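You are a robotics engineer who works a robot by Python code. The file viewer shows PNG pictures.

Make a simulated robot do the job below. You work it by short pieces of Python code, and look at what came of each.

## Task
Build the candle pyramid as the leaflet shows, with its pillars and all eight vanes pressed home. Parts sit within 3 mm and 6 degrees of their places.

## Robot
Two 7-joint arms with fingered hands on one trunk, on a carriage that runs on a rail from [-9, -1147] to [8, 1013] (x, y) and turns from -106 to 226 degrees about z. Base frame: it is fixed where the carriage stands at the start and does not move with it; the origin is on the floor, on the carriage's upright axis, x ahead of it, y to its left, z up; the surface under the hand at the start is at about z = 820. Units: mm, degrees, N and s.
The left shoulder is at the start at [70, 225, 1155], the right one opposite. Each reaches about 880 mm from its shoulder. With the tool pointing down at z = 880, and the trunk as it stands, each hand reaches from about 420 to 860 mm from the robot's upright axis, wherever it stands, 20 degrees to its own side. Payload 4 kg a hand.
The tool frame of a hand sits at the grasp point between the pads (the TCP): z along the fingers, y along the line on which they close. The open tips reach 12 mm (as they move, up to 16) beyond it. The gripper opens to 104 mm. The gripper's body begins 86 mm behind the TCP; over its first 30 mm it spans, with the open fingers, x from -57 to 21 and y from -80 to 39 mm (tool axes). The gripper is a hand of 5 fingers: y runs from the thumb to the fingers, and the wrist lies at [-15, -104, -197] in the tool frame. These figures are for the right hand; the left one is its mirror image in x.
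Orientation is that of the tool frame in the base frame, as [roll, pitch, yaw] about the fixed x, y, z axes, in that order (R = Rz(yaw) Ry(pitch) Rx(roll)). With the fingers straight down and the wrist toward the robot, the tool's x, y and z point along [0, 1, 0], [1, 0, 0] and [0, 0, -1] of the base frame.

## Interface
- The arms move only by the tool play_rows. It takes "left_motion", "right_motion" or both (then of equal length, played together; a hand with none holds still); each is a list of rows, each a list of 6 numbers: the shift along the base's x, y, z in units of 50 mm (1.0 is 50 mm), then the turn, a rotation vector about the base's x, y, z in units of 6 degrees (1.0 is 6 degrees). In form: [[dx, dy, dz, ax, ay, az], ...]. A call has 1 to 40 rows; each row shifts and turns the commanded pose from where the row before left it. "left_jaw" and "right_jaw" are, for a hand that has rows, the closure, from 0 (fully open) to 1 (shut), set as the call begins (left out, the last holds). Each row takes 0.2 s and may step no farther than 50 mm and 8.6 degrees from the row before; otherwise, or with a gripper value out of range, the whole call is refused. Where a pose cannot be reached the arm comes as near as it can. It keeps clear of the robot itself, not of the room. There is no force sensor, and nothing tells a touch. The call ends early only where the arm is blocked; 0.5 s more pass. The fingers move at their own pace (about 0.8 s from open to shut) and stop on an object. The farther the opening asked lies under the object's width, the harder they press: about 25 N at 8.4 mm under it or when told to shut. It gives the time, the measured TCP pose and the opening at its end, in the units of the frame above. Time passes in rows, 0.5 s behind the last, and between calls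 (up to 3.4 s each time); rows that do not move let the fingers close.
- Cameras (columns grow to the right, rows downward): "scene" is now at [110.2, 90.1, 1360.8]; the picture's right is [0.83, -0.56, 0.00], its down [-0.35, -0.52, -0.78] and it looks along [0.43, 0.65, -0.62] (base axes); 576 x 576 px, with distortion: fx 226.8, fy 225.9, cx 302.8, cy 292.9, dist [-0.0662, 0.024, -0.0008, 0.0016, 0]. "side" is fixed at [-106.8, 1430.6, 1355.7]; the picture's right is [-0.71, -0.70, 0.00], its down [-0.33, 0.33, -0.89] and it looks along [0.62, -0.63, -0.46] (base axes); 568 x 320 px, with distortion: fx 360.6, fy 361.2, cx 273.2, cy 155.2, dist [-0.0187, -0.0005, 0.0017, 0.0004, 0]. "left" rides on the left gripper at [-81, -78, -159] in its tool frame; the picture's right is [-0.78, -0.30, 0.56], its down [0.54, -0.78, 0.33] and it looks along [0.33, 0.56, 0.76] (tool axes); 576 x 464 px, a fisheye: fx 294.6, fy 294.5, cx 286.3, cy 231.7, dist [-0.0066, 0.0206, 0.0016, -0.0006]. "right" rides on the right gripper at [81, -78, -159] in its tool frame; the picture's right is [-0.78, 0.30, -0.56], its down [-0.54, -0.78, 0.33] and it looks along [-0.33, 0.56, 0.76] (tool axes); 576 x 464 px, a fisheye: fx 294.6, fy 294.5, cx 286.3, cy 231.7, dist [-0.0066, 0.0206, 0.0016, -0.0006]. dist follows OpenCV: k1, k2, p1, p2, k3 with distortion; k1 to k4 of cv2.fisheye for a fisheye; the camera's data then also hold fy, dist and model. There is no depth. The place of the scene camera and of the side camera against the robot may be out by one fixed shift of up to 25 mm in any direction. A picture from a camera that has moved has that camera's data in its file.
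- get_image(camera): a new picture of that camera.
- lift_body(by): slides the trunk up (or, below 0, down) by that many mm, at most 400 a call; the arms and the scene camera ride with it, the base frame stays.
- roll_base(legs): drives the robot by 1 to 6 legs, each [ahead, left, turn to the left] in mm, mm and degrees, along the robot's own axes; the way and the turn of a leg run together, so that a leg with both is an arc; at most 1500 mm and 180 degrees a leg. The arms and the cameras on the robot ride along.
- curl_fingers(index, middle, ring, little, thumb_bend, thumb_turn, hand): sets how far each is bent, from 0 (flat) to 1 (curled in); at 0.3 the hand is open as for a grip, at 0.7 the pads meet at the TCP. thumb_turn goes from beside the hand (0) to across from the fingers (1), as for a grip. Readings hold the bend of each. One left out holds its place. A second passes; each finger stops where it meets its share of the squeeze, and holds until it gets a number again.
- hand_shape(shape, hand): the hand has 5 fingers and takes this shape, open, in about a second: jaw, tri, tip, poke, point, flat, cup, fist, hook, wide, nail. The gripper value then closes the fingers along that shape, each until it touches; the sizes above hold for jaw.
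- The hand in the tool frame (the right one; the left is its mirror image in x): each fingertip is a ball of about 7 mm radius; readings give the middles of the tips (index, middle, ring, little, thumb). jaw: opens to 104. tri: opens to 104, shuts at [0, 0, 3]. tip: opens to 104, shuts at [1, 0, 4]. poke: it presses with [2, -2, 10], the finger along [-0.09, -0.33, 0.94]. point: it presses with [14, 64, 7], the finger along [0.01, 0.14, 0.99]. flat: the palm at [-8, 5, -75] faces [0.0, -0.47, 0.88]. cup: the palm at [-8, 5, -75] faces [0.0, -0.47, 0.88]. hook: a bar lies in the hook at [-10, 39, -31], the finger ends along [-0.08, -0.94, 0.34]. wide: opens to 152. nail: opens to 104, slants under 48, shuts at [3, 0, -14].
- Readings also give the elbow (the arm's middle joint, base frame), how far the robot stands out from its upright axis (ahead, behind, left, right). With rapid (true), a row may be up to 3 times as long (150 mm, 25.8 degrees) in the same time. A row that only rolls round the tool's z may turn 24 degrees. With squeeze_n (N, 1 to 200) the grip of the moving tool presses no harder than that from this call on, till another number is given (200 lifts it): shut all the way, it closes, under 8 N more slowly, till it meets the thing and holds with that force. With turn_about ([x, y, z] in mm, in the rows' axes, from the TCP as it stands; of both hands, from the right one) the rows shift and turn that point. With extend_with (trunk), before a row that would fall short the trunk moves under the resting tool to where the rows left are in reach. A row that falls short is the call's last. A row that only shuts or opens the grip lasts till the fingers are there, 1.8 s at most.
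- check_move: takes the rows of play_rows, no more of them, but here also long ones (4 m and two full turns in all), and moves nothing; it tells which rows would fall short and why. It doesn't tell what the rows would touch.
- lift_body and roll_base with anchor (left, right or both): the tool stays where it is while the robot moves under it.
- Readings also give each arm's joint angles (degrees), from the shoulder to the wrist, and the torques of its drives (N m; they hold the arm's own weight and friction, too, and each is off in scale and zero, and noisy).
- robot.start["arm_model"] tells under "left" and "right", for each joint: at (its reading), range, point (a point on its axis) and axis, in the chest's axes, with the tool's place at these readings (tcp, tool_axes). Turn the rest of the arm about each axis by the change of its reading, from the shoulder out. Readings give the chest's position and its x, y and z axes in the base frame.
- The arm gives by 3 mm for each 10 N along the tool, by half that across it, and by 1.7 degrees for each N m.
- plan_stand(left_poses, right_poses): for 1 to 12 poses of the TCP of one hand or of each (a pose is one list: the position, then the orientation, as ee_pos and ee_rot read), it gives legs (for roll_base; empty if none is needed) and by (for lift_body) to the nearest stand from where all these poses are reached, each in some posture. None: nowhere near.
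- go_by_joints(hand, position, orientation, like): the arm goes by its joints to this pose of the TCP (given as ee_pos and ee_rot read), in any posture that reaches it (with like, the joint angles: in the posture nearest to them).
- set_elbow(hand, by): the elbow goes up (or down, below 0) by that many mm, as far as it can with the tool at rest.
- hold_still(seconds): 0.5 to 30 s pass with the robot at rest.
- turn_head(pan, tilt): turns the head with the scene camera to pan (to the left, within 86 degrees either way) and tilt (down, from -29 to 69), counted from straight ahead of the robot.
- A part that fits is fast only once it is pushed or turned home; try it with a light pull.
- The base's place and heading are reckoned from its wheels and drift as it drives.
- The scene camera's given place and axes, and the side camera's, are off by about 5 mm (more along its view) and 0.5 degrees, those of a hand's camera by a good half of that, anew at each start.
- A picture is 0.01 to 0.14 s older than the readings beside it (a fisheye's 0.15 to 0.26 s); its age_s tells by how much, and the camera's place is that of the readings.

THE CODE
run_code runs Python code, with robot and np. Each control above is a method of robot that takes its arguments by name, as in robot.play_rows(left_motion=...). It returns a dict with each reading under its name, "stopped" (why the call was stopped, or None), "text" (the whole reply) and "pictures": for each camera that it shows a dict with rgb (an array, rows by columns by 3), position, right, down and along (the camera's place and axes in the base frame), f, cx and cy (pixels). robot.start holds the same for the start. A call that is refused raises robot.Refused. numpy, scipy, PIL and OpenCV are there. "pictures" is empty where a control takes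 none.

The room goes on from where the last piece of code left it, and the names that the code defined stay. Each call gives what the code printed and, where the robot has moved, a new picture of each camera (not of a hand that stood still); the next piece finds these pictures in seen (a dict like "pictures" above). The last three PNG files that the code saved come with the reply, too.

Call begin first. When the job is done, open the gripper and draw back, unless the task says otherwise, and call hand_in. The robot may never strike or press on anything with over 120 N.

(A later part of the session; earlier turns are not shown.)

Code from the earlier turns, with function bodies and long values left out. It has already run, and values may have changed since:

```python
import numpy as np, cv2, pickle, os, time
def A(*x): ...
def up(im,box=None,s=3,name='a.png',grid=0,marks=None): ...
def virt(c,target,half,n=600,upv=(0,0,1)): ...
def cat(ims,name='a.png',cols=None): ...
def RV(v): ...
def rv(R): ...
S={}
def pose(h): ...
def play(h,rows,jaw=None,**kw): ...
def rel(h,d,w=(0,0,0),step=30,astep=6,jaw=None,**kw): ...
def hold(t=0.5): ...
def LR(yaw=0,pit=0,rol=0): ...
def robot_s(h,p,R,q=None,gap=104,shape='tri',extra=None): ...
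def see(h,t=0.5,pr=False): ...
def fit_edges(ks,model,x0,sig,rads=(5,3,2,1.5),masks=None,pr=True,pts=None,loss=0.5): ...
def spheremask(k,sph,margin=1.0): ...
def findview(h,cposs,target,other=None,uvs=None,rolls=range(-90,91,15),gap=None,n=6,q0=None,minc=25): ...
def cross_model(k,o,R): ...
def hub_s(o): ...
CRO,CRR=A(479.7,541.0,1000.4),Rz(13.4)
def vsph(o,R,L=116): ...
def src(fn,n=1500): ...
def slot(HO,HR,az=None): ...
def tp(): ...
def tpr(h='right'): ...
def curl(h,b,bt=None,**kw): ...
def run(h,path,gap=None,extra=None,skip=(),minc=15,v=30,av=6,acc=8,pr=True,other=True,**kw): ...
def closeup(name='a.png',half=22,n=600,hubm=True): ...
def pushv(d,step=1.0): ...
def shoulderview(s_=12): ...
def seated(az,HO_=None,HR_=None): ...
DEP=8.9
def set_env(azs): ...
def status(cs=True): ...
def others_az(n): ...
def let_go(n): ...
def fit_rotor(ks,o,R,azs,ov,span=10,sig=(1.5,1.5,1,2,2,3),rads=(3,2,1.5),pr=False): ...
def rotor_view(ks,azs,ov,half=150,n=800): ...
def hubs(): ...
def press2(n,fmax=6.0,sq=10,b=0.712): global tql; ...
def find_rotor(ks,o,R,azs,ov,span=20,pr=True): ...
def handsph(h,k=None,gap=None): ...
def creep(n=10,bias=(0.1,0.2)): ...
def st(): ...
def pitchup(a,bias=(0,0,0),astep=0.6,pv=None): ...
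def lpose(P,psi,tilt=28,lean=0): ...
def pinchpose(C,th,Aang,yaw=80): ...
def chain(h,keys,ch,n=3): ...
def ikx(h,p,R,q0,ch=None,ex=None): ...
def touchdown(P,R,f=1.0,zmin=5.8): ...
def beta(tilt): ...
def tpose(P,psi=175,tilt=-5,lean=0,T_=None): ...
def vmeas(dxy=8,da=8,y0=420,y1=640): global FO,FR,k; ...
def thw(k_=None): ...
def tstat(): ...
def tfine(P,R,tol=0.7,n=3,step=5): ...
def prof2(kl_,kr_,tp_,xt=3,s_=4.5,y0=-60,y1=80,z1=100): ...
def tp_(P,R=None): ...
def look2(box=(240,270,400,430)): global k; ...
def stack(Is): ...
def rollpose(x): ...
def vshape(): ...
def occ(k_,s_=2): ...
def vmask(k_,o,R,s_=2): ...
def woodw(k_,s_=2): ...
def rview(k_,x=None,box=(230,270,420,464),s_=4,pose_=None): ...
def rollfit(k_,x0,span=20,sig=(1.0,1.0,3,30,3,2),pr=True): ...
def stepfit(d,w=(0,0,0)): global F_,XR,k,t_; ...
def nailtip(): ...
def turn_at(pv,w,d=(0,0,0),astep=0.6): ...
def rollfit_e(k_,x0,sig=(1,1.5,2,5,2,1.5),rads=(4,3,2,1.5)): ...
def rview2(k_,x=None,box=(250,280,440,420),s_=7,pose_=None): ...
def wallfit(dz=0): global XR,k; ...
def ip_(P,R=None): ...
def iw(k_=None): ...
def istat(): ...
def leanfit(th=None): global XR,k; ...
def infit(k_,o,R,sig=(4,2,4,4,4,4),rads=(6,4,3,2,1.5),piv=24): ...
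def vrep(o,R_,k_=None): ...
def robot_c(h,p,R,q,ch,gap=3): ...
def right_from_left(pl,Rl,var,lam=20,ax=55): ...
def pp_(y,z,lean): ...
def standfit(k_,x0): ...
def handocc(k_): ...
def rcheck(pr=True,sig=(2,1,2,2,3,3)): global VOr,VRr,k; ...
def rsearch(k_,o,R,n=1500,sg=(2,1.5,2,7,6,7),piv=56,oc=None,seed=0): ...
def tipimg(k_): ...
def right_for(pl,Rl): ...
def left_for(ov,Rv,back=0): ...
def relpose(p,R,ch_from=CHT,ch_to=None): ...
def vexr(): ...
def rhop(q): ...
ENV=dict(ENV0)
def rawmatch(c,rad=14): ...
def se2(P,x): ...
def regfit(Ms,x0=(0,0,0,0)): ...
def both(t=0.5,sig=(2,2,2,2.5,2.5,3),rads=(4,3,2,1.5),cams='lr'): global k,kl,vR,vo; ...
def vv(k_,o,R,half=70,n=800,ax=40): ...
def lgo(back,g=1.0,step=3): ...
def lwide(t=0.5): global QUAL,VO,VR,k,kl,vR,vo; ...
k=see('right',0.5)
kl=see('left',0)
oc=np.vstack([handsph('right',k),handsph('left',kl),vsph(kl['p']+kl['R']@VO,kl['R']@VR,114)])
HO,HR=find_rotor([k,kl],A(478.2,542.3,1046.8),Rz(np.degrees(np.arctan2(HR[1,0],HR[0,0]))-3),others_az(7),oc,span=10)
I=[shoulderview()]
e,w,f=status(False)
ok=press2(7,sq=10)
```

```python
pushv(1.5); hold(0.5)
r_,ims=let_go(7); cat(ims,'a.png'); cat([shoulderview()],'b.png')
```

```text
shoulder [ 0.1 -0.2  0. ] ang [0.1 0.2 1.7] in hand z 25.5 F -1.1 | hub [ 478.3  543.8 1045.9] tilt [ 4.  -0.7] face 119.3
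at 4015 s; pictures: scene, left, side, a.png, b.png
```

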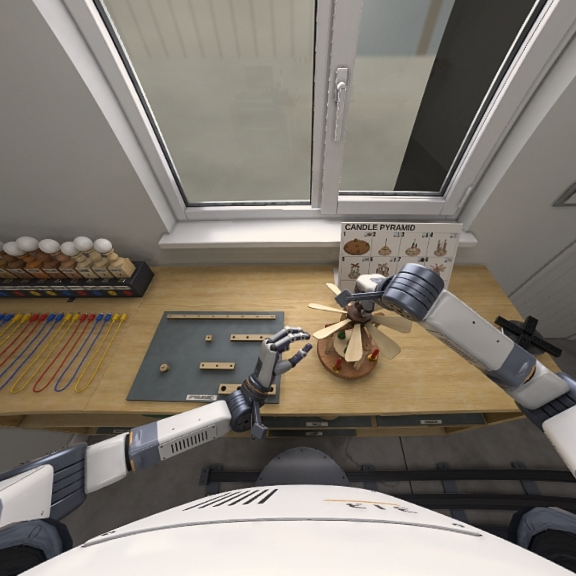

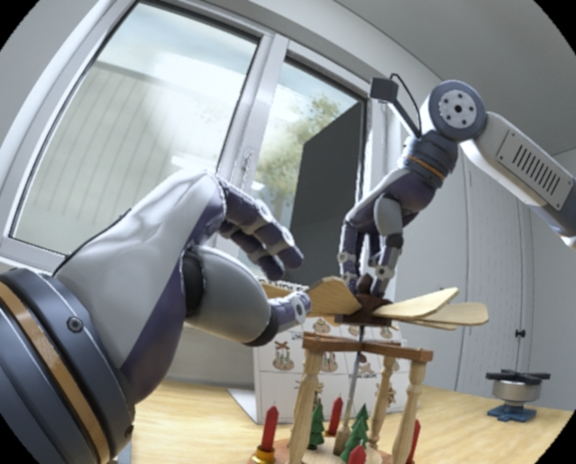

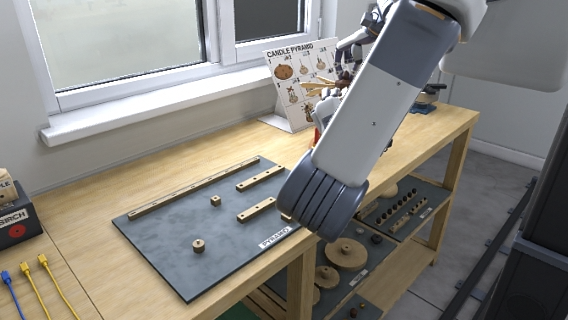

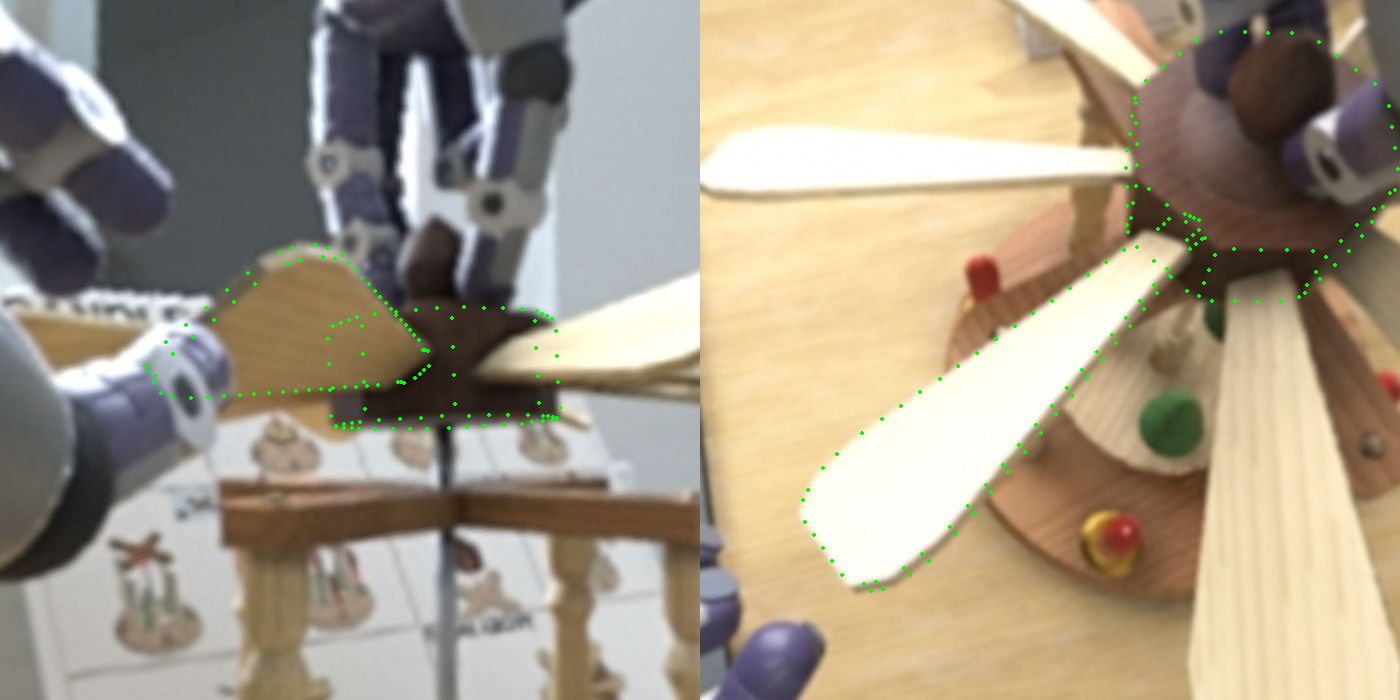

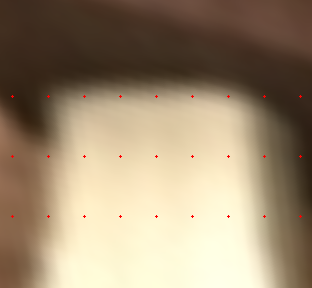

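```python
NV=8; AZ8=others_az(8); set_env(AZ8)
s,Q=slot(HO,HR); p,R=pose('left'); run('left',[(p-Q[:,2]*55+A(0,0,25),R)],gap=17,minc=8,v=12,pr=False)
def rot8(span=5,wide=False):
    global k,kl,oc,HO,HR
    k=see('right',0.5); kl=see('left',0); oc=np.vstack([handsph('right',k),handsph('left',kl)])
    if wide: HO,HR=find_rotor([k,kl],HO,HR,AZ8,oc,span=span)
    else: HO,HR=fit_rotor([k,kl],HO,HR,AZ8,oc,span=span,sig=(2,2,1,2.5,2.5,2),rads=(4,3,2,1.5))
    print(hubs(),'| cross',np.round(CRO+crossfit(),1))
def crossfit():
    ov=np.vstack([oc,hub_s(HO)]+[vsph(*seated(a),104)+A(0,0,0,1) for a in AZ8])
    return fit_edges([k,kl],lambda k_,x:cross_model(dict(k_,cam='right'),CRO+x,CRR),np.zeros(3),[2,2,1],rads=(3,2,1.5),masks=[spheremask(kk_,ov,1) for kk_ in (k,kl)],pr=False)
rot8(); print(np.round(CRO,1))
play('right',[[0]*6],None,squeeze_n=6)
for i in range(2):
    w_=np.degrees(np.cross(HR[:,2],A(0,0,1)))*0.9; turn_at(HO-A(0,0,5),w_,astep=1); rot8()
    if np.linalg.norm(HR[:2,2])*57.3<0.8: break
cat(rotor_view([k,kl],AZ8,oc),'a.png')
```

```text
hub [ 478.1  543.8 1046.5] tilt [ 3.9 -0.6] face 119.4 | cross [477.9 539.7 999.9]
[ 479.7  541.  1000.4]
hub [ 476.9  543.9 1046.2] tilt [ 0.5 -1.4] face 119.1 | cross [479.7 540.6 999.5]
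hub [ 476.7  543.9 1046.1] tilt [-0.3 -1.1] face 120.2 | cross [479.8 539.9 999.3]
at 4021 s; pictures: scene, right, left, side, a.png
```

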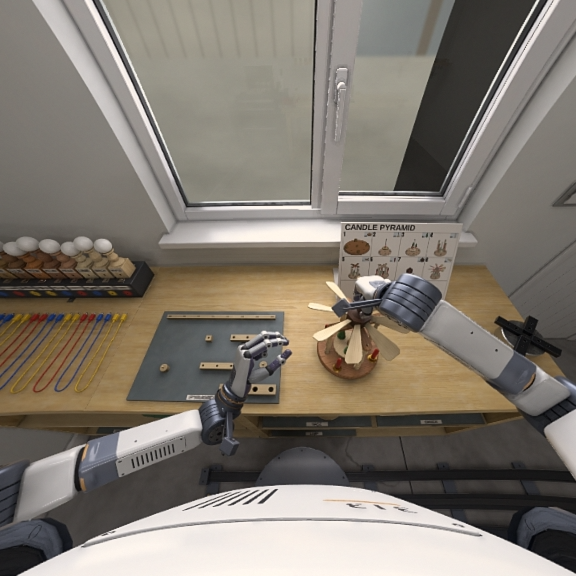

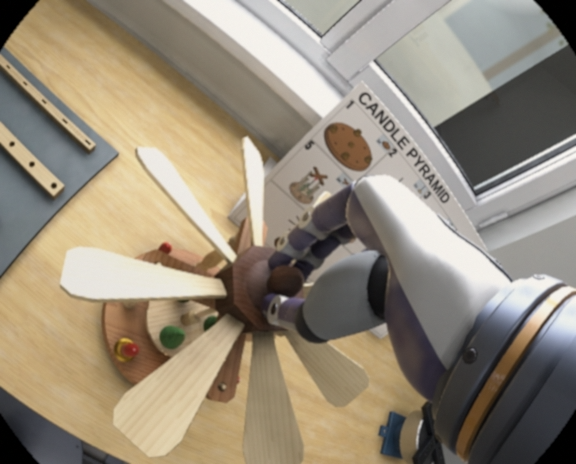

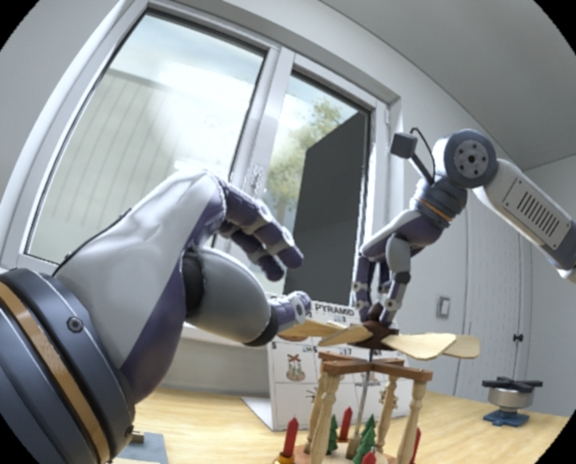

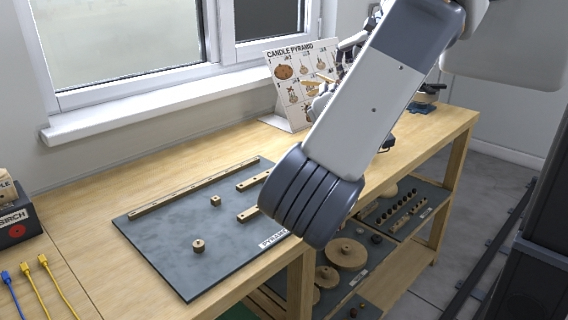

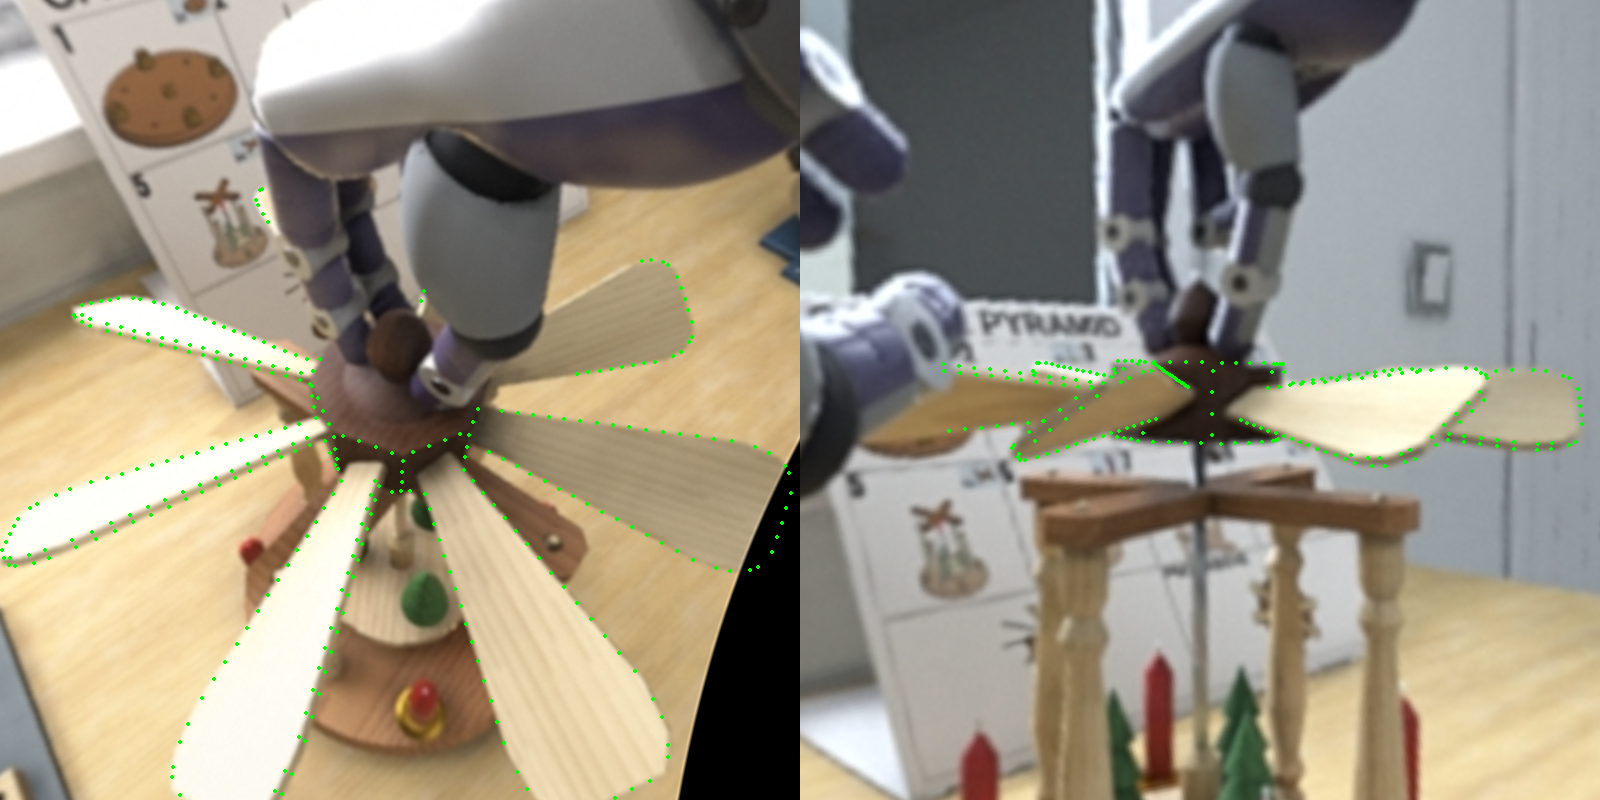

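```python
play('right',[[0]*6],None,squeeze_n=4); curl('right',0.62); curl('right',0.58); print(tpr()); rot8()
rel('right',(0,0,25),step=4); rel('right',(0,-10,35),step=8); hold(2); rot8(wide=True,span=10)
cat(rotor_view([k,kl],AZ8,oc),'a.png')
for n in ['cross_model','fit_cross','fit_plate','plate_model','fit_edges']:
    try: src(n)
    except Exception as e: print(n,'ERR',e)
gl=list(globals().keys()); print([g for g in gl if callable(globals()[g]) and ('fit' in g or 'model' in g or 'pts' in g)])
```

```text
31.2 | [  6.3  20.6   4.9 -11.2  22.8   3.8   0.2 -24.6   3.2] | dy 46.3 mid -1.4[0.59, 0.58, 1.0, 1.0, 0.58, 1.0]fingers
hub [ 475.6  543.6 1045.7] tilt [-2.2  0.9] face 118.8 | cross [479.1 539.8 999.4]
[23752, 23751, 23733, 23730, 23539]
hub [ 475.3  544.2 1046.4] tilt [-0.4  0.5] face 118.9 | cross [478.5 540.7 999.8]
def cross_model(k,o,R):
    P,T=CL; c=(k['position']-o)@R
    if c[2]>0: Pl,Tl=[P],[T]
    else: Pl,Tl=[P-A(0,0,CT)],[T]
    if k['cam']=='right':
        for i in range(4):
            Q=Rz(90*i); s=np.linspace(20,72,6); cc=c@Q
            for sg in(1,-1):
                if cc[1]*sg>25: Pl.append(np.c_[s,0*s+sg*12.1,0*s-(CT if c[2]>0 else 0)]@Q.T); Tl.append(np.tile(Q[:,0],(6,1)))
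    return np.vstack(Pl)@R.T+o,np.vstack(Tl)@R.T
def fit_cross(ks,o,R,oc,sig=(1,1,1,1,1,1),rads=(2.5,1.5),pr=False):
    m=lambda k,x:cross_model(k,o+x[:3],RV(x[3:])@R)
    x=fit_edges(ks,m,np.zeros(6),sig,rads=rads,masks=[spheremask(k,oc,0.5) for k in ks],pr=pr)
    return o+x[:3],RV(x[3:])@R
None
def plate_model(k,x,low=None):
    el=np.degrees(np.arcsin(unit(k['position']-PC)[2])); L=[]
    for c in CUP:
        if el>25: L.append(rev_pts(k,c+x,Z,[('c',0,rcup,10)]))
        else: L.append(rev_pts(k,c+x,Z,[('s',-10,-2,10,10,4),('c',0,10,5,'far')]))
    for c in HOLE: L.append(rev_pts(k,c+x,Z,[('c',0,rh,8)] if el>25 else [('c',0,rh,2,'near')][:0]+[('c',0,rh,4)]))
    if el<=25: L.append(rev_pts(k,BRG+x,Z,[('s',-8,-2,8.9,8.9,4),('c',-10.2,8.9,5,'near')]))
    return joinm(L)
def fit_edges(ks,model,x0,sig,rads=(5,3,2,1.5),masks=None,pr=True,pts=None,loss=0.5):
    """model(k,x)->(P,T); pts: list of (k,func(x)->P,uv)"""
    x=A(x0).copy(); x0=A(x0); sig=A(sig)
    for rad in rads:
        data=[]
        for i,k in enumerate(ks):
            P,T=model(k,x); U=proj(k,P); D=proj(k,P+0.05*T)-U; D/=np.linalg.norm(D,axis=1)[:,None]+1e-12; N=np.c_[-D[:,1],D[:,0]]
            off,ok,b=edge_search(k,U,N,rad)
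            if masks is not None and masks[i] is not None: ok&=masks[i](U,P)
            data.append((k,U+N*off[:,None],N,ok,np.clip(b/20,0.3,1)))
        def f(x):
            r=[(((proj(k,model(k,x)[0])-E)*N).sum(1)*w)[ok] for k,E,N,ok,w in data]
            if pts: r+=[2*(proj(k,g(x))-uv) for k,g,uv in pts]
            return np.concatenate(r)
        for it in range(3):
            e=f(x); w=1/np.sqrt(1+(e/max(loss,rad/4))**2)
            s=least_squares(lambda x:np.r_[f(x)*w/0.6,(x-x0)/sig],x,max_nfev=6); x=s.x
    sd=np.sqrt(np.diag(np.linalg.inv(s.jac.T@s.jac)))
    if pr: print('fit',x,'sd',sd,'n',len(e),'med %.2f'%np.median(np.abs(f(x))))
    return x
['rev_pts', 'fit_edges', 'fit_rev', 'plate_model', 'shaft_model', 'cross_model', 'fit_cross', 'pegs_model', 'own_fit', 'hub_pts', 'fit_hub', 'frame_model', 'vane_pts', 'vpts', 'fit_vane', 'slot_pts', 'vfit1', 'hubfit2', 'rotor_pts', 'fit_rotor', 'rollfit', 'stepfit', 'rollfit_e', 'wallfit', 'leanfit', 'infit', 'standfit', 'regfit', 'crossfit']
at 4031 s; pictures: scene, right, side, a.png
```

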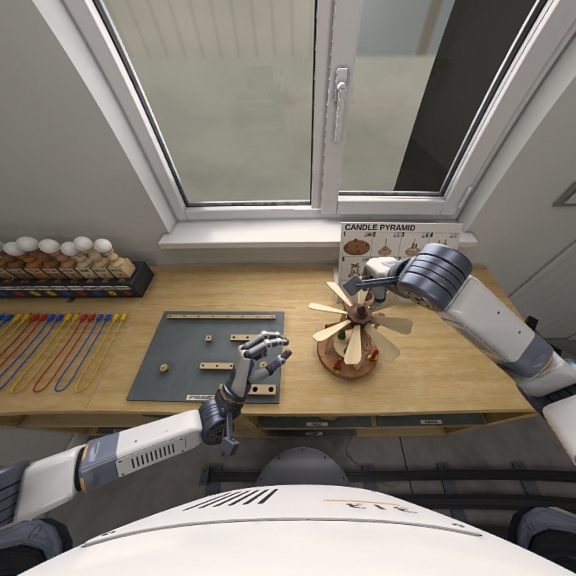

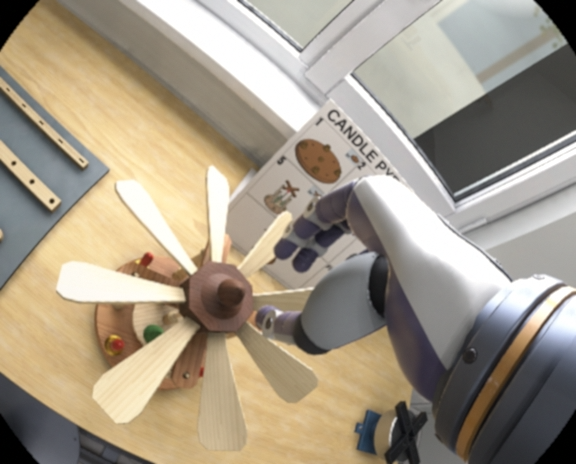

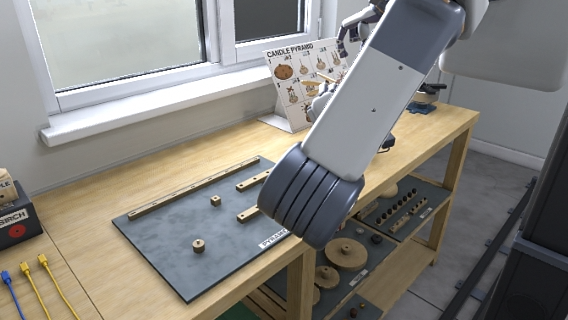

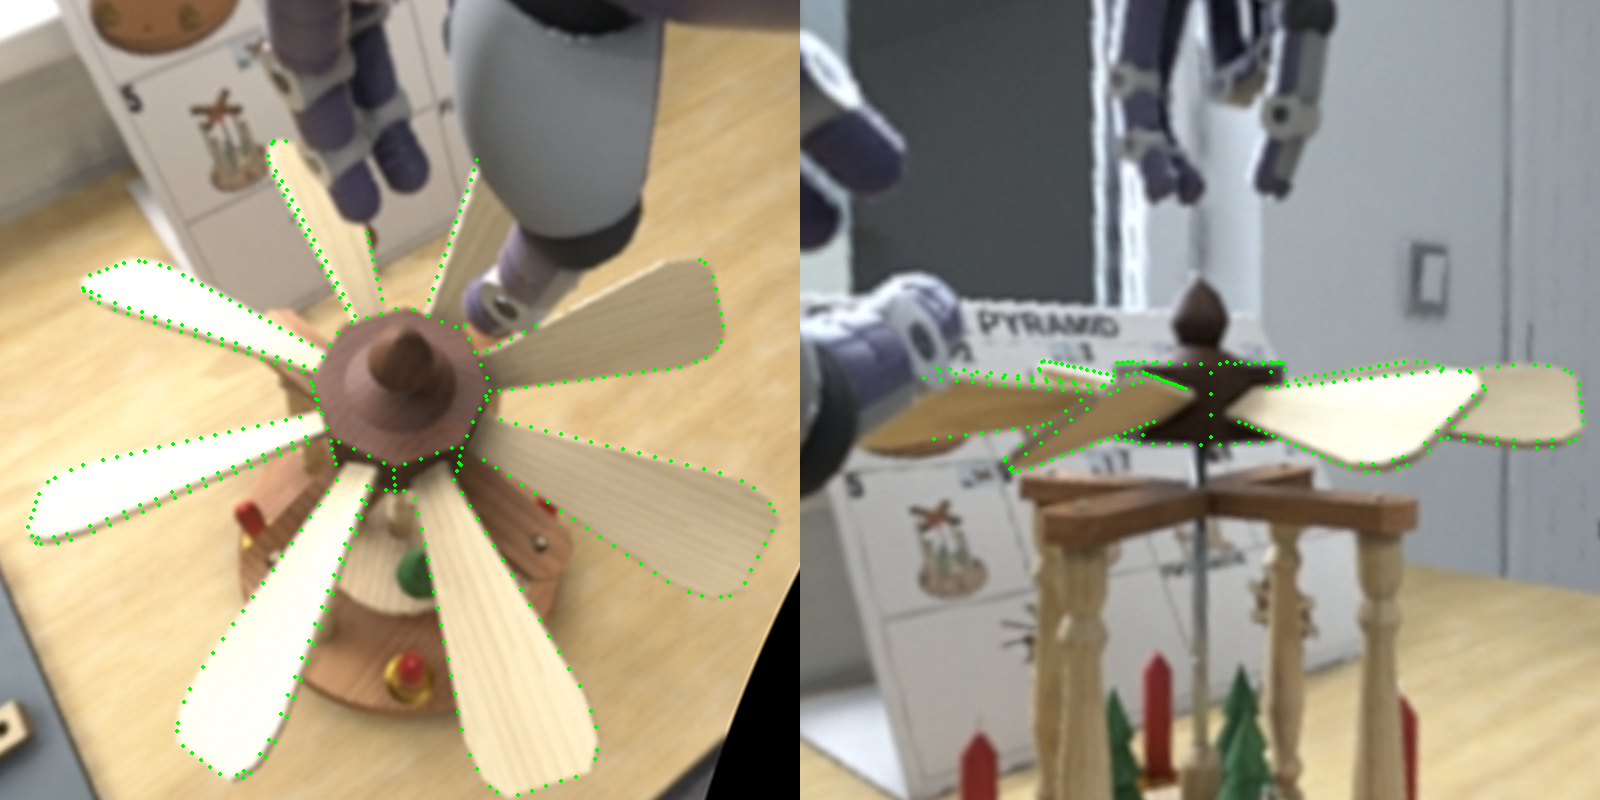

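```python
for n in ['frame_model','shaft_model','pegs_model','rev_pts','joinm','fit_rev','spheremask']:
    try: src(n)
    except Exception as e: print(n,'ERR',e)
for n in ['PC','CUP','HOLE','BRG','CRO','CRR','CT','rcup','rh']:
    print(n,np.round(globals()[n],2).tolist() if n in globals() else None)
gl=list(globals().keys()); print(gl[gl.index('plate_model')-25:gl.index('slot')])
```

```text
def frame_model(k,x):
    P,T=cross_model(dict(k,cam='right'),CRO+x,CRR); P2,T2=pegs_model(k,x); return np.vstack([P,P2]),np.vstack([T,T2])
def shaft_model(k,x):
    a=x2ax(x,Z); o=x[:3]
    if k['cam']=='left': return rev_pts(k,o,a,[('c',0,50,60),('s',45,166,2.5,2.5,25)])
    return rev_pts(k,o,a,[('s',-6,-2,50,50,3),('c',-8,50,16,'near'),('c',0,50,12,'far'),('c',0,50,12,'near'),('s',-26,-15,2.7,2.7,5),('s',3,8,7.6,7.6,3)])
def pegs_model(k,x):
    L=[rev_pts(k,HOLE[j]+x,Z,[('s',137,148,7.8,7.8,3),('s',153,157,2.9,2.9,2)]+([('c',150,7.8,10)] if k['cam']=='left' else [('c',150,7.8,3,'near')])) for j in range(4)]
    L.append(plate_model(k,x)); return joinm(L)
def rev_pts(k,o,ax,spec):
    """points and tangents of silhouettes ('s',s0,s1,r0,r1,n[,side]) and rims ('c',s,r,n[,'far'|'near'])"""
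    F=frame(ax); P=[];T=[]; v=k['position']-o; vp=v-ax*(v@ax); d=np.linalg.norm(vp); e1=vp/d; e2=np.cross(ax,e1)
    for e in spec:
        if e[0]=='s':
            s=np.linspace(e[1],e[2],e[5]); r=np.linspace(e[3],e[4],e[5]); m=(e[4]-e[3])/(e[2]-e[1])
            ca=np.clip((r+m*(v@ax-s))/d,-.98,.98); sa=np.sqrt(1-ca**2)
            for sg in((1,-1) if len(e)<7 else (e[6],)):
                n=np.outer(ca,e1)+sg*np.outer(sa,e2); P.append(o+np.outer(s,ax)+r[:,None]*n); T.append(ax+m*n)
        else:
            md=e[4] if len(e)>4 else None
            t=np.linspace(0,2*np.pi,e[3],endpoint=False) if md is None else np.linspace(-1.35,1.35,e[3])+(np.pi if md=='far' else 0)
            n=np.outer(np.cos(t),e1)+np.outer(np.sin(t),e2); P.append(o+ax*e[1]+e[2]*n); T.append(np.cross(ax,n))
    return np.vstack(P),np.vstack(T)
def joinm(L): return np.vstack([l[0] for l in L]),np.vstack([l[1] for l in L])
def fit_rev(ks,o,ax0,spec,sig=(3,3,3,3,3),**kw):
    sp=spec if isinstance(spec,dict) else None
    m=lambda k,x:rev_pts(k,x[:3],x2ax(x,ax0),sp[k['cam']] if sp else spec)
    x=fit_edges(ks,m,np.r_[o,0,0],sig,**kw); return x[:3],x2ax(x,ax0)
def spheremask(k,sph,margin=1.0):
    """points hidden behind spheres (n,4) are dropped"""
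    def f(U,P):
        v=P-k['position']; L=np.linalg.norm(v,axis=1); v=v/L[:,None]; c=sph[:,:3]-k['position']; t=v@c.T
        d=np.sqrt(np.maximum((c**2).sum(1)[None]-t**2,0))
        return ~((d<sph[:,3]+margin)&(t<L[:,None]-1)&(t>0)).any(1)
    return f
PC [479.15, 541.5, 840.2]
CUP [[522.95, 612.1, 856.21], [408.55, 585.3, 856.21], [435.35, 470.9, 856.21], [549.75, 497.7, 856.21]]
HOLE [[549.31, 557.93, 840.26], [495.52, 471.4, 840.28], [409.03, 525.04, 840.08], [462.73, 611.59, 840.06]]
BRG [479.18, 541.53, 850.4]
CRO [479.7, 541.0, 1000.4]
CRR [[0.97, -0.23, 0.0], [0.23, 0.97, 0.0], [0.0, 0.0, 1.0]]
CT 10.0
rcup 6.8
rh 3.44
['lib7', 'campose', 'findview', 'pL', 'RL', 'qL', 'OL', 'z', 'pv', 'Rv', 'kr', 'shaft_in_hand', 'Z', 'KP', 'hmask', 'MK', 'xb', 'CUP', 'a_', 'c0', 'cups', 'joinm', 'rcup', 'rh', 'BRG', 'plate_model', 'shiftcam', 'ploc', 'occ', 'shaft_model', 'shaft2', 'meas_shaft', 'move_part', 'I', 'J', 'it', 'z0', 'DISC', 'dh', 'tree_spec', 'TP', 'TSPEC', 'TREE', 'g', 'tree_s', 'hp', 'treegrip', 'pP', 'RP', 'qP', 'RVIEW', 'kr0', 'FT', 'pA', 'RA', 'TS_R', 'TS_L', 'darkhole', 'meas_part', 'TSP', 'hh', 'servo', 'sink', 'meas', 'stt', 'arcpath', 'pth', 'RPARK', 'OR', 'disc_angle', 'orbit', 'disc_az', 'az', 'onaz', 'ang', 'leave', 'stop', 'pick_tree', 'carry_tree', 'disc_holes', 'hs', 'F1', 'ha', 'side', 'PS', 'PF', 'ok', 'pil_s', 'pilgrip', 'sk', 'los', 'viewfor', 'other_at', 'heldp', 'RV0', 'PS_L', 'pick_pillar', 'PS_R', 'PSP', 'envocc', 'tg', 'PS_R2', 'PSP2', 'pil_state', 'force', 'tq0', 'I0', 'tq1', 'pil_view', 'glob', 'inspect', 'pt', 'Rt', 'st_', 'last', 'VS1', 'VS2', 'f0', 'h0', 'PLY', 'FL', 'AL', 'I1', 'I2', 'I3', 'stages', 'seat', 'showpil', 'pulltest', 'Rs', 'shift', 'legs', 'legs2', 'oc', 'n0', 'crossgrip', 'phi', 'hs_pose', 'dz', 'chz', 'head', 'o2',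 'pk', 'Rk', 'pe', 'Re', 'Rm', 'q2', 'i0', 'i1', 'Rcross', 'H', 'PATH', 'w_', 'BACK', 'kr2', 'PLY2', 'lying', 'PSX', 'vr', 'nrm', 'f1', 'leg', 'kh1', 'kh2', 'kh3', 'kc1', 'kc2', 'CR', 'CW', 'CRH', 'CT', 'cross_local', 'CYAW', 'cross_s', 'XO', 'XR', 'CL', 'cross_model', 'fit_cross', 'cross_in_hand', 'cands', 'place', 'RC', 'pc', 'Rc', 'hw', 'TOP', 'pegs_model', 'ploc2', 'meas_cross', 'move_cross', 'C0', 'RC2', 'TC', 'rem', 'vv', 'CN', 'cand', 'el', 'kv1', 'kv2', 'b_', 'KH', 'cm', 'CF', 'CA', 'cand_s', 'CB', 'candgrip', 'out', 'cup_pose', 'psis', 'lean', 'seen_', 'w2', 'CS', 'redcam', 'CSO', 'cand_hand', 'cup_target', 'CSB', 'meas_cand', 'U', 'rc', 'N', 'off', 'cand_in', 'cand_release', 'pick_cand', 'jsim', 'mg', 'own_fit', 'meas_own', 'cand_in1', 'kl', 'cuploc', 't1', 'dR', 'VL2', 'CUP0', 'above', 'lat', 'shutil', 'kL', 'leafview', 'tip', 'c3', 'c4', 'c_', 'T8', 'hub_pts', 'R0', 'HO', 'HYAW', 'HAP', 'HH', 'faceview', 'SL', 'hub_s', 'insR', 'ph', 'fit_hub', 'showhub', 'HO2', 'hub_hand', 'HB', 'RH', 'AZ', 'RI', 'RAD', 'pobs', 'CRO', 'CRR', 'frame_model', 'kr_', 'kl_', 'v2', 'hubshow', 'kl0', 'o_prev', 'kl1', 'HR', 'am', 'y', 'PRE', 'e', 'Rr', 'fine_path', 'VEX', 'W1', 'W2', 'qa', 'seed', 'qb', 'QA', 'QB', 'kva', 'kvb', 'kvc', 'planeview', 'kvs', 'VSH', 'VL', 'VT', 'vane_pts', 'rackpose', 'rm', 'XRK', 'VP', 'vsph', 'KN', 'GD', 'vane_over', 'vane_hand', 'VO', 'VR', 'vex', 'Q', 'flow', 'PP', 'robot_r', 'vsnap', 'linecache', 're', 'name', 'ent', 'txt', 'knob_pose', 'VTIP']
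at 4031 s; pictures: none, as the robot has not moved
```

```python
for n in ['findview','campose','viewfor','tree_spec','inspect','redcam','leafview','cand_s','ploc2']:
    try: src(n)
    except Exception as e: print(n,'ERR',e)
for n in ['TSPEC','TSP','CS','CSO','PS','PS_L','PS_R2','DISC','TREE','TOP']:
    print(n,globals().get(n))
```

```text
t8), 'cam': 'scene', 'S': {'stopped': None, 'time': 1636.8, 'left_ee_pos': [429.9, 850.8, 1120.1], 'left_ee_rot': [90.5, 35.1, 20.2], 'left_finger_gap': 4.5, 'left_shape': 'tri', 'left_bend': [0.68, 0.68, 0.95, 0.96, 0.68, 1.0], 'left_fingertips': [[-9.3, 9.1, 4.3], [9.3, 9.7, 3.5], [25.2, -6.6, -54.6], [37.4, -7.7, -61.9], [0.9, -10.7, 3.0]], 'left_joint angles': [17.9, 62.4, -67.3, 106.4, 48.1, 59.8, 38.2], 'left_joint torques': [8.06, 9.13, 5.66, 4.82, -0.16, 1.16, -0.04], 'left_elbow': [137.1, 1214.8, 1200.5], 'right_ee_pos': [478.3, 540.4, 1104.9], 'right_ee_rot': [-180.0, -0.1, 124.1], 'right_finger_gap': 36.8, 'right_shape': 'tri', 'right_bend': [0.56, 0.57, 0.95, 0.97, 0.56, 1.0], 'right_fingertips': [[9.1, 24.7, 4.4], [-9.4, 24.8, 3.6], [-24.8, -6.9, -55.5], [-36.2, -8.1, -62.1], [0.3, -26.2, 3.4]], 'right_joint angles': [33.7, 46.6, -35.0, 126.8, 50.9, -80.6, 20.4], 'right_joint torques': [11.39, 7.17, 6.91, 3.1, -0.21, 0.89, 0.19], 'right_elbow': [222.7, 235.1, 1171.6], 'trunk travel left (down, up)': [-860.0, 80.0], 'robot x, y, heading': [1.6, 698.3, -0.1], 'stands out': [534.0, 228.0, 592.0, 2066.0], 'chest position': [5.3, 698.1, 1365.2], 'chest axes': [[1.0, 0.003, 0.0], [-0.003, 1.0, 0.0], [0.0, 0.0, 1.0]], 'head pan, tilt': [-80.0, 65.0], 'arm_model': {'left': {'at': [140.33, 33.56, 82.38, 84.98, 78.99, 91.1, 60.59], 'range': [[-66.0, 170.0], [-23.0, 147.0], [-147.0, 147.0], [2.0, 144.0], [-164.0, 164.0], [-115.0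, 115.0], [-172.0, 172.0]], 'point': [[70.0, 155.0, 0.0], [70.0, 225.0, 0.0], [124.2, 281.4, 65.4], [241.8, 429.5, 211.3], [211.9, 528.2, 196.1], [124.1, 717.8, 135.2], [157.2, 717.8, 91.3]], 'axis': [[0.0, -1.0, 0.0], [-0.7697, 0.0, 0.6384], [-0.532, -0.5528, -0.6414], [-0.7161, -0.1105, 0.6892], [0.4036, -0.8711, 0.2797], [-0.6957, -0.4907, -0.5245], [-0.6019, -0.0003, 0.7986]], 'slides': [False, False, False, False, False, False, False], 'tcp': [228.5, 702.9, -62.0], 'tool_axes': [[0.0, 1.0, 0.0005], [1.0, 0.0, 0.0001], [0.0001, 0.0005, -1.0]]}, 'right': {'at': [112.8, 7.77, -80.13, 99.15, -102.79, 99.79, -90.95], 'range': [[-66.0, 170.0], [-23.0, 147.0], [-147.0, 147.0], [2.0, 144.0], [-164.0, 164.0], [-115.0, 115.0], [-172.0, 172.0]], 'point': [[70.0, -155.0, 0.0], [70.0, -225.0, 0.0], [163.1, -238.8, 39.2], [381.7, -251.4, 134.7], [390.7, -150.1, 157.9], [371.2, 64.3, 189.7], [404.2, 64.3, 145.7]], 'axis': [[0.0, -1.0, 0.0], [0.3875, 0.0, -0.9219], [0.9134, -0.1352, 0.384], [-0.4031, -0.1698, 0.8992], [-0.0897, 0.9852, 0.1459], [-0.7989, 0.0163, -0.6013], [0.6014, 0.0004, -0.799]], 'slides': [False, False, False, False, False, False, False], 'tcp': [475.5, 79.4, -7.6], 'tool_axes': [[-0.0005, 1.0, 0.0002], [1.0, 0.0005, -0.0005], [-0.0005, 0.0002, -1.0]]}}, "left joints allow a turn about the tool's z of": [230.0, -100.0], "right joints allow a turn about the tool's z of": [120.0, -210.0], 'taken': '', 'right hand out of reach, approached as far as the arm can': 'row 1'}, 'id': 963}, {'position': array([ 120.9,  698.2, 1523.8]), 'right': array([ 0., -1.,  0.]), 'down': array([-0.93, -0.  , -0.36]), 'along': array([ 0.36,  0.  , -0.93]), 'f': 226.8, 'cx': 302.8, 'cy': 292.9, 'fy': 225.9, 'dist': array([-0.07,  0.02, -0.  ,  0.  ,  0.  ]), 'model': 'radial', 'age_s':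 0.021, 'rgb': array([[[136, 132, 123],
        [135, 131, 122],
        [134, 131, 123],
        ...,
        [ 73,  71,  67],
        [ 81,  78,  75],
        [ 98,  94,  91]],

       [[135, 130, 123],
        [135, 131, 123],
        [136, 132, 125],
        ...,
        [ 80,  77,  74],
        [ 93,  90,  87],
        [111, 107, 104]],

       [[135, 129, 122],
        [135, 130, 123],
        [134, 130, 124],
        ...,
        [ 89,  86,  83],
        [109, 106, 103],
        [122, 118, 114]],

       ...,

       [[114, 111, 107],
        [115, 111, 107],
        [115, 111, 107],
        ...,
        [150, 145, 143],
        [152, 147, 144],
        [153, 148, 144]],

       [[114, 110, 107],
        [115, 111, 108],
        [114, 110, 107],
        ...,
        [151, 146, 143],
        [151, 146, 143],
        [151, 146, 142]],

       [[115, 111, 109],
        [115, 111, 109],
        [114, 111, 108],
        ...,
        [151, 147, 143],
        [152, 148, 144],
        [152, 148, 143]]], shape=(576, 576, 3), dtype=uint8), 'cam': 'scene', 'S': {'stopped': None, 'time': 1638.7, 'left_ee_pos': [429.9, 850.8, 1120.1], 'left_ee_rot': [90.5, 35.1, 20.2], 'left_finger_gap': 4.5, 'left_shape': 'tri', 'left_bend': [0.68, 0.68, 0.95, 0.96, 0.68, 1.0], 'left_fingertips': [[-9.3, 9.1, 4.3], [9.3, 9.7, 3.5], [25.2, -6.6, -54.6], [37.4, -7.7, -61.9], [0.9, -10.7, 3.0]], 'left_joint angles': [17.9, 62.4, -67.3, 106.4, 48.1, 59.8, 38.2], 'left_joint torques': [7.99, 9.21, 5.53, 4.94, -0.09, 1.18, -0.07], 'left_elbow': [137.1, 1214.8, 1200.5], 'right_ee_pos': [478.3, 540.4, 1105.0], 'right_ee_rot': [-180.0, -0.1, 124.1], 'right_finger_gap': 36.8, 'right_shape': 'tri', 'right_bend': [0.56, 0.57, 0.95, 0.97, 0.56, 1.0], 'right_fingertips': [[9.1, 24.7, 4.4], [-9.4, 24.8, 3.6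], [-24.8, -6.9, -55.5], [-36.2, -8.1, -62.1], [0.3, -26.2, 3.4]], 'right_joint angles': [33.7, 46.6, -35.0, 126.8, 50.9, -80.6, 20.4], 'right_joint torques': [11.57, 7.05, 6.96, 3.07, -0.21, 0.89, 0.19], 'right_elbow': [222.7, 235.1, 1171.6], 'trunk travel left (down, up)': [-860.0, 80.0], 'robot x, y, heading': [1.6, 698.3, -0.1], 'stands out': [534.0, 228.0, 592.0, 2066.0], 'chest position': [5.3, 698.1, 1365.2], 'chest axes': [[1.0, 0.003, 0.0], [-0.003, 1.0, 0.0], [0.0, 0.0, 1.0]], 'head pan, tilt': [-0.1, 68.8], 'arm_model': {'left': {'at': [140.33, 33.56, 82.38, 84.98, 78.99, 91.1, 60.59], 'range': [[-66.0, 170.0], [-23.0, 147.0], [-147.0, 147.0], [2.0, 144.0], [-164.0, 164.0], [-115.0, 115.0], [-172.0, 172.0]], 'point': [[70.0, 155.0, 0.0], [70.0, 225.0, 0.0], [124.2, 281.4, 65.4], [241.8, 429.5, 211.3], [211.9, 528.2, 196.1], [124.1, 717.8, 135.2], [157.2, 717.8, 91.3]], 'axis': [[0.0, -1.0, 0.0], [-0.7697, 0.0, 0.6384], [-0.532, -0.5528, -0.6414], [-0.7161, -0.1105, 0.6892], [0.4036, -0.8711, 0.2797], [-0.6957, -0.4907, -0.5245], [-0.6019, -0.0003, 0.7986]], 'slides': [False, False, False, False, False, False, False], 'tcp': [228.5, 702.9, -62.0], 'tool_axes': [[0.0, 1.0, 0.0005], [1.0, 0.0, 0.0001], [0.0001, 0.0005, -1.0]]}, 'right': {'at': [112.8, 7.77, -80.13, 99.15, -102.79, 99.79, -90.95], 'range': [[-66.0, 170.0], [-23.0, 147.0], [-147.0, 147.0], [2.0, 144.0], [-164.0, 164.0], [-115.0, 115.0], [-172.0, 172.0]], 'point': [[70.0, -155.0, 0.0], [70.0, -225.0, 0.0], [163.1, -238.8, 39.2], [381.7, -251.4, 134.7], [390.7, -150.1, 157.9], [371.2, 64.3, 189.7], [404.2, 64.3, 145.7]], 'axis': [[0.0, -1.0, 0.0], [0.3875, 0.0, -0.9219], [0.9134, -0.1352, 0.384], [-0.4031, -0.1698, 0.8992], [-0.0897, 0.9852, 0.1459], [-0.7989, 0.0163, -0.6013], [0.6014, 0.0004, -0.799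]], 'slides': [False, False, False, False, False, False, False], 'tcp': [475.5, 79.4, -7.6], 'tool_axes': [[-0.0005, 1.0, 0.0002], [1.0, 0.0005, -0.0005], [-0.0005, 0.0002, -1.0]]}}, "left joints allow a turn about the tool's z of": [230.0, -100.0], "right joints allow a turn about the tool's z of": [120.0, -210.0], 'taken': '', 'right hand out of reach, approached as far as the arm can': 'row 1'}, 'id': 964}]
CSO [('s', 4, 60, 6.6, 6.6, 12), ('c', 0, 6.6, 5, 'near'), ('s', 63, 69, 6, 2.6, 3), ('c', 70, 2, 3, 'far')]
PS [('s', 4, 14, 9, 9, 4), ('s', 42, 54, 7.8, 9, 3), ('s', 62, 105, 8.8, 5.9, 8), ('s', 135, 148, 8, 8, 5), ('c', 150, 8, 14), ('s', 153, 158, 3, 3, 2)]
PS_L [('s', 2, 11, 8.7, 8.7, 4), ('c', 0, 8.7, 7, 'near'), ('s', 62, 105, 8.8, 5.9, 8), ('c', 150, 8, 14), ('s', 153, 158, 3, 3, 2)]
PS_R2 [('c', 0, 8.7, 7, 'near'), ('s', 2, 11, 8.7, 8.7, 4), ('s', 44, 52, 8.0, 9, 3), ('s', 62, 105, 8.8, 5.9, 8), ('s', 135, 148, 8, 8, 4), ('s', 153, 158, 3, 3, 2)]
DISC [479.18 541.5  863.25]
TREE [array([581.31, 716.45, 820.2 ]), array([ 695.5 , 1003.91,  820.2 ]), array([ 685.44, 1102.15,  820.2 ])]
TOP [ 479.4  541.3 1033.9]
at 4031 s; pictures: none, as the robot has not moved
```

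```python
for n in ['findview','campose','tree_spec','leafview']:
    try: src(n)
    except Exception as e: print(n,'ERR',e)
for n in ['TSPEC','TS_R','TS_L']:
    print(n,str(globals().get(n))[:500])
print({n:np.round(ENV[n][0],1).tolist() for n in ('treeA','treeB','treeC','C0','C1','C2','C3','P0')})
```

```text
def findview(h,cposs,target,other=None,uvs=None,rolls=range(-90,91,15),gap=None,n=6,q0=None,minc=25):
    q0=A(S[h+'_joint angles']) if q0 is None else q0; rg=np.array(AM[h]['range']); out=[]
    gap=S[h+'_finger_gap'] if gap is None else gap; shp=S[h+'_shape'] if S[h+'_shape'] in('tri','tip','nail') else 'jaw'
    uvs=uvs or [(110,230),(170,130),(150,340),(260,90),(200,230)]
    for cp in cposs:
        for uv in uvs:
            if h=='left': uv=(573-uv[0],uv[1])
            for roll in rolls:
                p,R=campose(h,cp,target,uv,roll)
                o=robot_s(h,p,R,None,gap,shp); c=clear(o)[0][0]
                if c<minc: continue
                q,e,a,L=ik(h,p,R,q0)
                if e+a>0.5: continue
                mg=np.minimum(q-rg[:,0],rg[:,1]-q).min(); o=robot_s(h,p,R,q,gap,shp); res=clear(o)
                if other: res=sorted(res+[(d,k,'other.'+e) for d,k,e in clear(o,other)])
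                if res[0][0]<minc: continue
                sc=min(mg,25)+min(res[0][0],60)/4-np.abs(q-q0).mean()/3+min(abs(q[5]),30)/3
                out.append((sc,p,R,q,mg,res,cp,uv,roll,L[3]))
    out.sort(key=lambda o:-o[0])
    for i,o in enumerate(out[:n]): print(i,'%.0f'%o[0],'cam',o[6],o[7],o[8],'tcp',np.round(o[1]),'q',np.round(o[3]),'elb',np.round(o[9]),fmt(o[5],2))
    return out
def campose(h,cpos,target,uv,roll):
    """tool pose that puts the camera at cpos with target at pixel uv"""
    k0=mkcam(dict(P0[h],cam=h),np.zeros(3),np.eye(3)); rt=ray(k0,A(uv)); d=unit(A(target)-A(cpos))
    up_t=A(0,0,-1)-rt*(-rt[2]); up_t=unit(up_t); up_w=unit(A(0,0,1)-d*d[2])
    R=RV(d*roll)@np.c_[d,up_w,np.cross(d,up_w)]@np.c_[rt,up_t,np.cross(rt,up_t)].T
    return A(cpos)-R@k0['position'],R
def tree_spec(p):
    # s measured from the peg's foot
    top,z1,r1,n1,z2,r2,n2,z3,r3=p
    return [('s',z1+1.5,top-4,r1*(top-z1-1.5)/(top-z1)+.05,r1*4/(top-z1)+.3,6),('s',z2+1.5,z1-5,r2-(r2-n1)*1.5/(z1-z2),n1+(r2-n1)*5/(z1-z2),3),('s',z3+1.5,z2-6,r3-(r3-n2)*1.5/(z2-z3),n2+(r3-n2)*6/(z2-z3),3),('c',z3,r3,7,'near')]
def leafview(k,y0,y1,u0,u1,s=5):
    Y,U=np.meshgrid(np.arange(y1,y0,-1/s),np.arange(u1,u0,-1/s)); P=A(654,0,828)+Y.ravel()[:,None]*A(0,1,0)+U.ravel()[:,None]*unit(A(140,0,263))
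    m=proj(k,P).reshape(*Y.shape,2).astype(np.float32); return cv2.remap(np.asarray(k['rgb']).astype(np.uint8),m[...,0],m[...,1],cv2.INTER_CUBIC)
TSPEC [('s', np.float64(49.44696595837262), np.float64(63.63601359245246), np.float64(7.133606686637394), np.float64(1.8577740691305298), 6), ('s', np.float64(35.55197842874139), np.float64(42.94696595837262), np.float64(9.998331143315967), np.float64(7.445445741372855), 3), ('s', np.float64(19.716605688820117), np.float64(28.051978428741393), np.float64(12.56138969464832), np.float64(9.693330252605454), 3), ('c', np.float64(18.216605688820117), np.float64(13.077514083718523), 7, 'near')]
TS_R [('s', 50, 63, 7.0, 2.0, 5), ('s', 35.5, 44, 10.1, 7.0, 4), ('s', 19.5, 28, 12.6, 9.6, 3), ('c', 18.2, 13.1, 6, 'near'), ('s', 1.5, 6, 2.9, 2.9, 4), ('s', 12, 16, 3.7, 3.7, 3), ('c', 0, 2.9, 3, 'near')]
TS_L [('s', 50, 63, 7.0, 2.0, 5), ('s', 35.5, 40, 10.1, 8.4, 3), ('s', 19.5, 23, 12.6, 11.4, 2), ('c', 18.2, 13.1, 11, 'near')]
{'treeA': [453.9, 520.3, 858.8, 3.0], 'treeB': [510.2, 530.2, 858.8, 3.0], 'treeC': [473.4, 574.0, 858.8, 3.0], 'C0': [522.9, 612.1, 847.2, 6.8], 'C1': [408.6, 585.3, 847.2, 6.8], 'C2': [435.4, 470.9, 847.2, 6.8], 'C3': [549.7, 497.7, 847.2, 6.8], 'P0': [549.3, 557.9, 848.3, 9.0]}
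at 4031 s; pictures: none, as the robot has not moved
```

```python
CEN=A(478,542.5,945)
def cpos(az,r,z): return A(478+r*np.cos(np.radians(az)),542.5+r*np.sin(np.radians(az)),z)
set_env(AZ8)
OR_=robot_s('right',*pose('right'),S['right_joint angles'],35,'tri'); OL_=robot_s('left',*pose('left'),S['left_joint angles'],17,'tri')
print(np.round(kl['position']),np.round(k['position']))
print('left A'); VA=findview('left',[cpos(135,310,975),cpos(145,320,985)],CEN,other=OR_,rolls=range(-90,91,20),n=3,minc=40,uvs=[(170,130),(200,230),(150,340)])
print('left B'); VB=findview('left',[cpos(95,310,975),cpos(85,320,990)],CEN,other=OR_,rolls=range(-90,91,20),n=3,minc=40,uvs=[(170,130),(200,230),(150,340)])
print('right'); VC=findview('right',[cpos(215,310,1000),cpos(230,310,1000),cpos(215,330,1080)],CEN,other=OL_,rolls=range(-90,91,20),n=4,minc=40,uvs=[(170,130),(200,230),(150,340)])
```

```text
[ 205.  817. 1048.] [ 378.  612. 1269.]
left A
0 46 cam [215.87 726.04 985.  ] (373, 230) -50 tcp [384. 666. 924.] q [ -0.  28. -65.  95.  67.  39.  -9.] elb [  81. 1072. 1059.] fing-V7 62; palm-holder 66
1 42 cam [215.87 726.04 985.  ] (373, 230) -70 tcp [374. 654. 911.] q [  0.  25. -69.  90.  70.  45.   7.] elb [  81. 1054. 1051.] palm-holder 42; wrist-table 50
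2 40 cam [215.87 726.04 985.  ] (373, 230) -30 tcp [392. 673. 943.] q [ -2.  31. -60. 101.  64.  31. -28.] elb [  74. 1084. 1064.] fing-V7 42; fing-P3 67
left B
0 40 cam [450.98 851.32 975.  ] (403, 130) 10 tcp [568. 714. 919.] q [ 54.  28. -99.  60.  16.  42.  44.] elb [ 322. 1072. 1183.] fing-V0 68; thumb-tray 78
1 39 cam [505.89 861.28 990.  ] (403, 130) 30 tcp [605. 702. 966.] q [ 60.  24. -97.  51.   4.  54.  37.] elb [ 348. 1045. 1203.] fing-V0 59; palm-V0 77
2 38 cam [450.98 851.32 975.  ] (423, 340) 70 tcp [376. 679. 956.] q [ 48.  42. -90. 102. -64.  39. -26.] elb [ 270. 1139. 1186.] thumb-V7 56; thumb-cross 82
right
0 35 cam [ 278.74  305.03 1000.  ] (170, 130) -10 tcp [455. 347. 930.] q [-17.  61. -17.  88.  -5.  35.  50.] elb [  44.  182. 1197.] fing-V4 66; palm-V4 79
1 35 cam [ 278.74  305.03 1000.  ] (170, 130) 10 tcp [435. 356. 897.] q [ -7.  65. -38.  83.  10.  37.  57.] elb [  74.  173. 1211.] thumb-table 53; fing-table 73
2 34 cam [ 278.74  305.03 1000.  ] (200, 230) 50 tcp [427. 407. 928.] q [ -1.  58. -44.  75.  14.  57.  69.] elb [  88.  194. 1176.] fing-C2 53; fing-V4 54
3 31 cam [ 278.74  305.03 1000.  ] (150, 340) -90 tcp [320. 483. 935.] q [-31.  -1.  27. 123.  60. -88. 131.] elb [ -87.  471. 1067.] thumb-V5 61; thumb-P2 74
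at 4031 s; pictures: none, as the robot has not moved
```

```python
IV=[see('right',0.5),see('left',0)]
p,R=pose('left'); s,Q=slot(HO,HR)
run('left',[(A(345,760,1000),RV(rv(VA[0][2]@R.T)*0.5)@R),(A(345,715,945),VA[0][2]),(VA[0][1]+A(-12,12,5),VA[0][2])],gap=17,minc=35,v=18,av=4,acc=4); IV.append(see('left',0.7,pr=True))
run('right',[(A(490,400,1170),LR(40)),(A(540,310,1120),LR(85)),(A(550,290,935),LR(85))],gap=35,minc=40,v=20,av=4,acc=4); IV.append(see('right',0.7,pr=True))
cat([up(virt(k_,CEN+A(0,0,5),150,900),None,1,None) for k_ in IV[2:]],'a.png')
```

```text
[ 345.  760. 1000.] q [  0.  48. -70. 106.  55.  54.   5.] mg 37  elb [  81. 1165. 1123.] | thumb-V7 80; fing-V7 83; wrist-table 107
[345. 715. 945.] q [ -4.  39. -67. 105.  67.  43. -10.] mg 38  elb [  61. 1125. 1090.] | fing-holder 80; thumb-holder 90; fing-V7 91
[372. 678. 929.] q [ -1.  31. -67.  98.  68.  41. -10.] mg 43  elb [  78. 1088. 1066.] | fing-V7 70; fing-holder 72; palm-holder 74
loc 2473 left 38 med 0.42 [ 0.15 -0.22  0.93 -0.03 -0.03 -0.03]
[ 490.  400. 1170.] q [ 30.  67. -18. 117.  81. -75.  -5.] mg 10  elb [ 163.  167. 1254.] | fing-hub 49; thumb-hub 54; thumb-V4 79
[ 540.  310. 1120.] q [ 46.  54. -26.  76.  96. -98. -74.] mg 17  elb [ 236.  205. 1237.] | fing-V3 107; fing-V4 114; thumb-V4 120
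[550. 290. 935.] q [ 39.  45. -30.  53.  90. -86. -97.] mg 18  elb [ 245.  244. 1184.] | fing-V3 76; palm-V3 98; fing-table 104
loc 2474 right 105 med 0.57 [ 0.14 -0.37 -0.41  0.01  0.02 -0.03]
at 4044 s; pictures: scene, right, left, side, a.png
```

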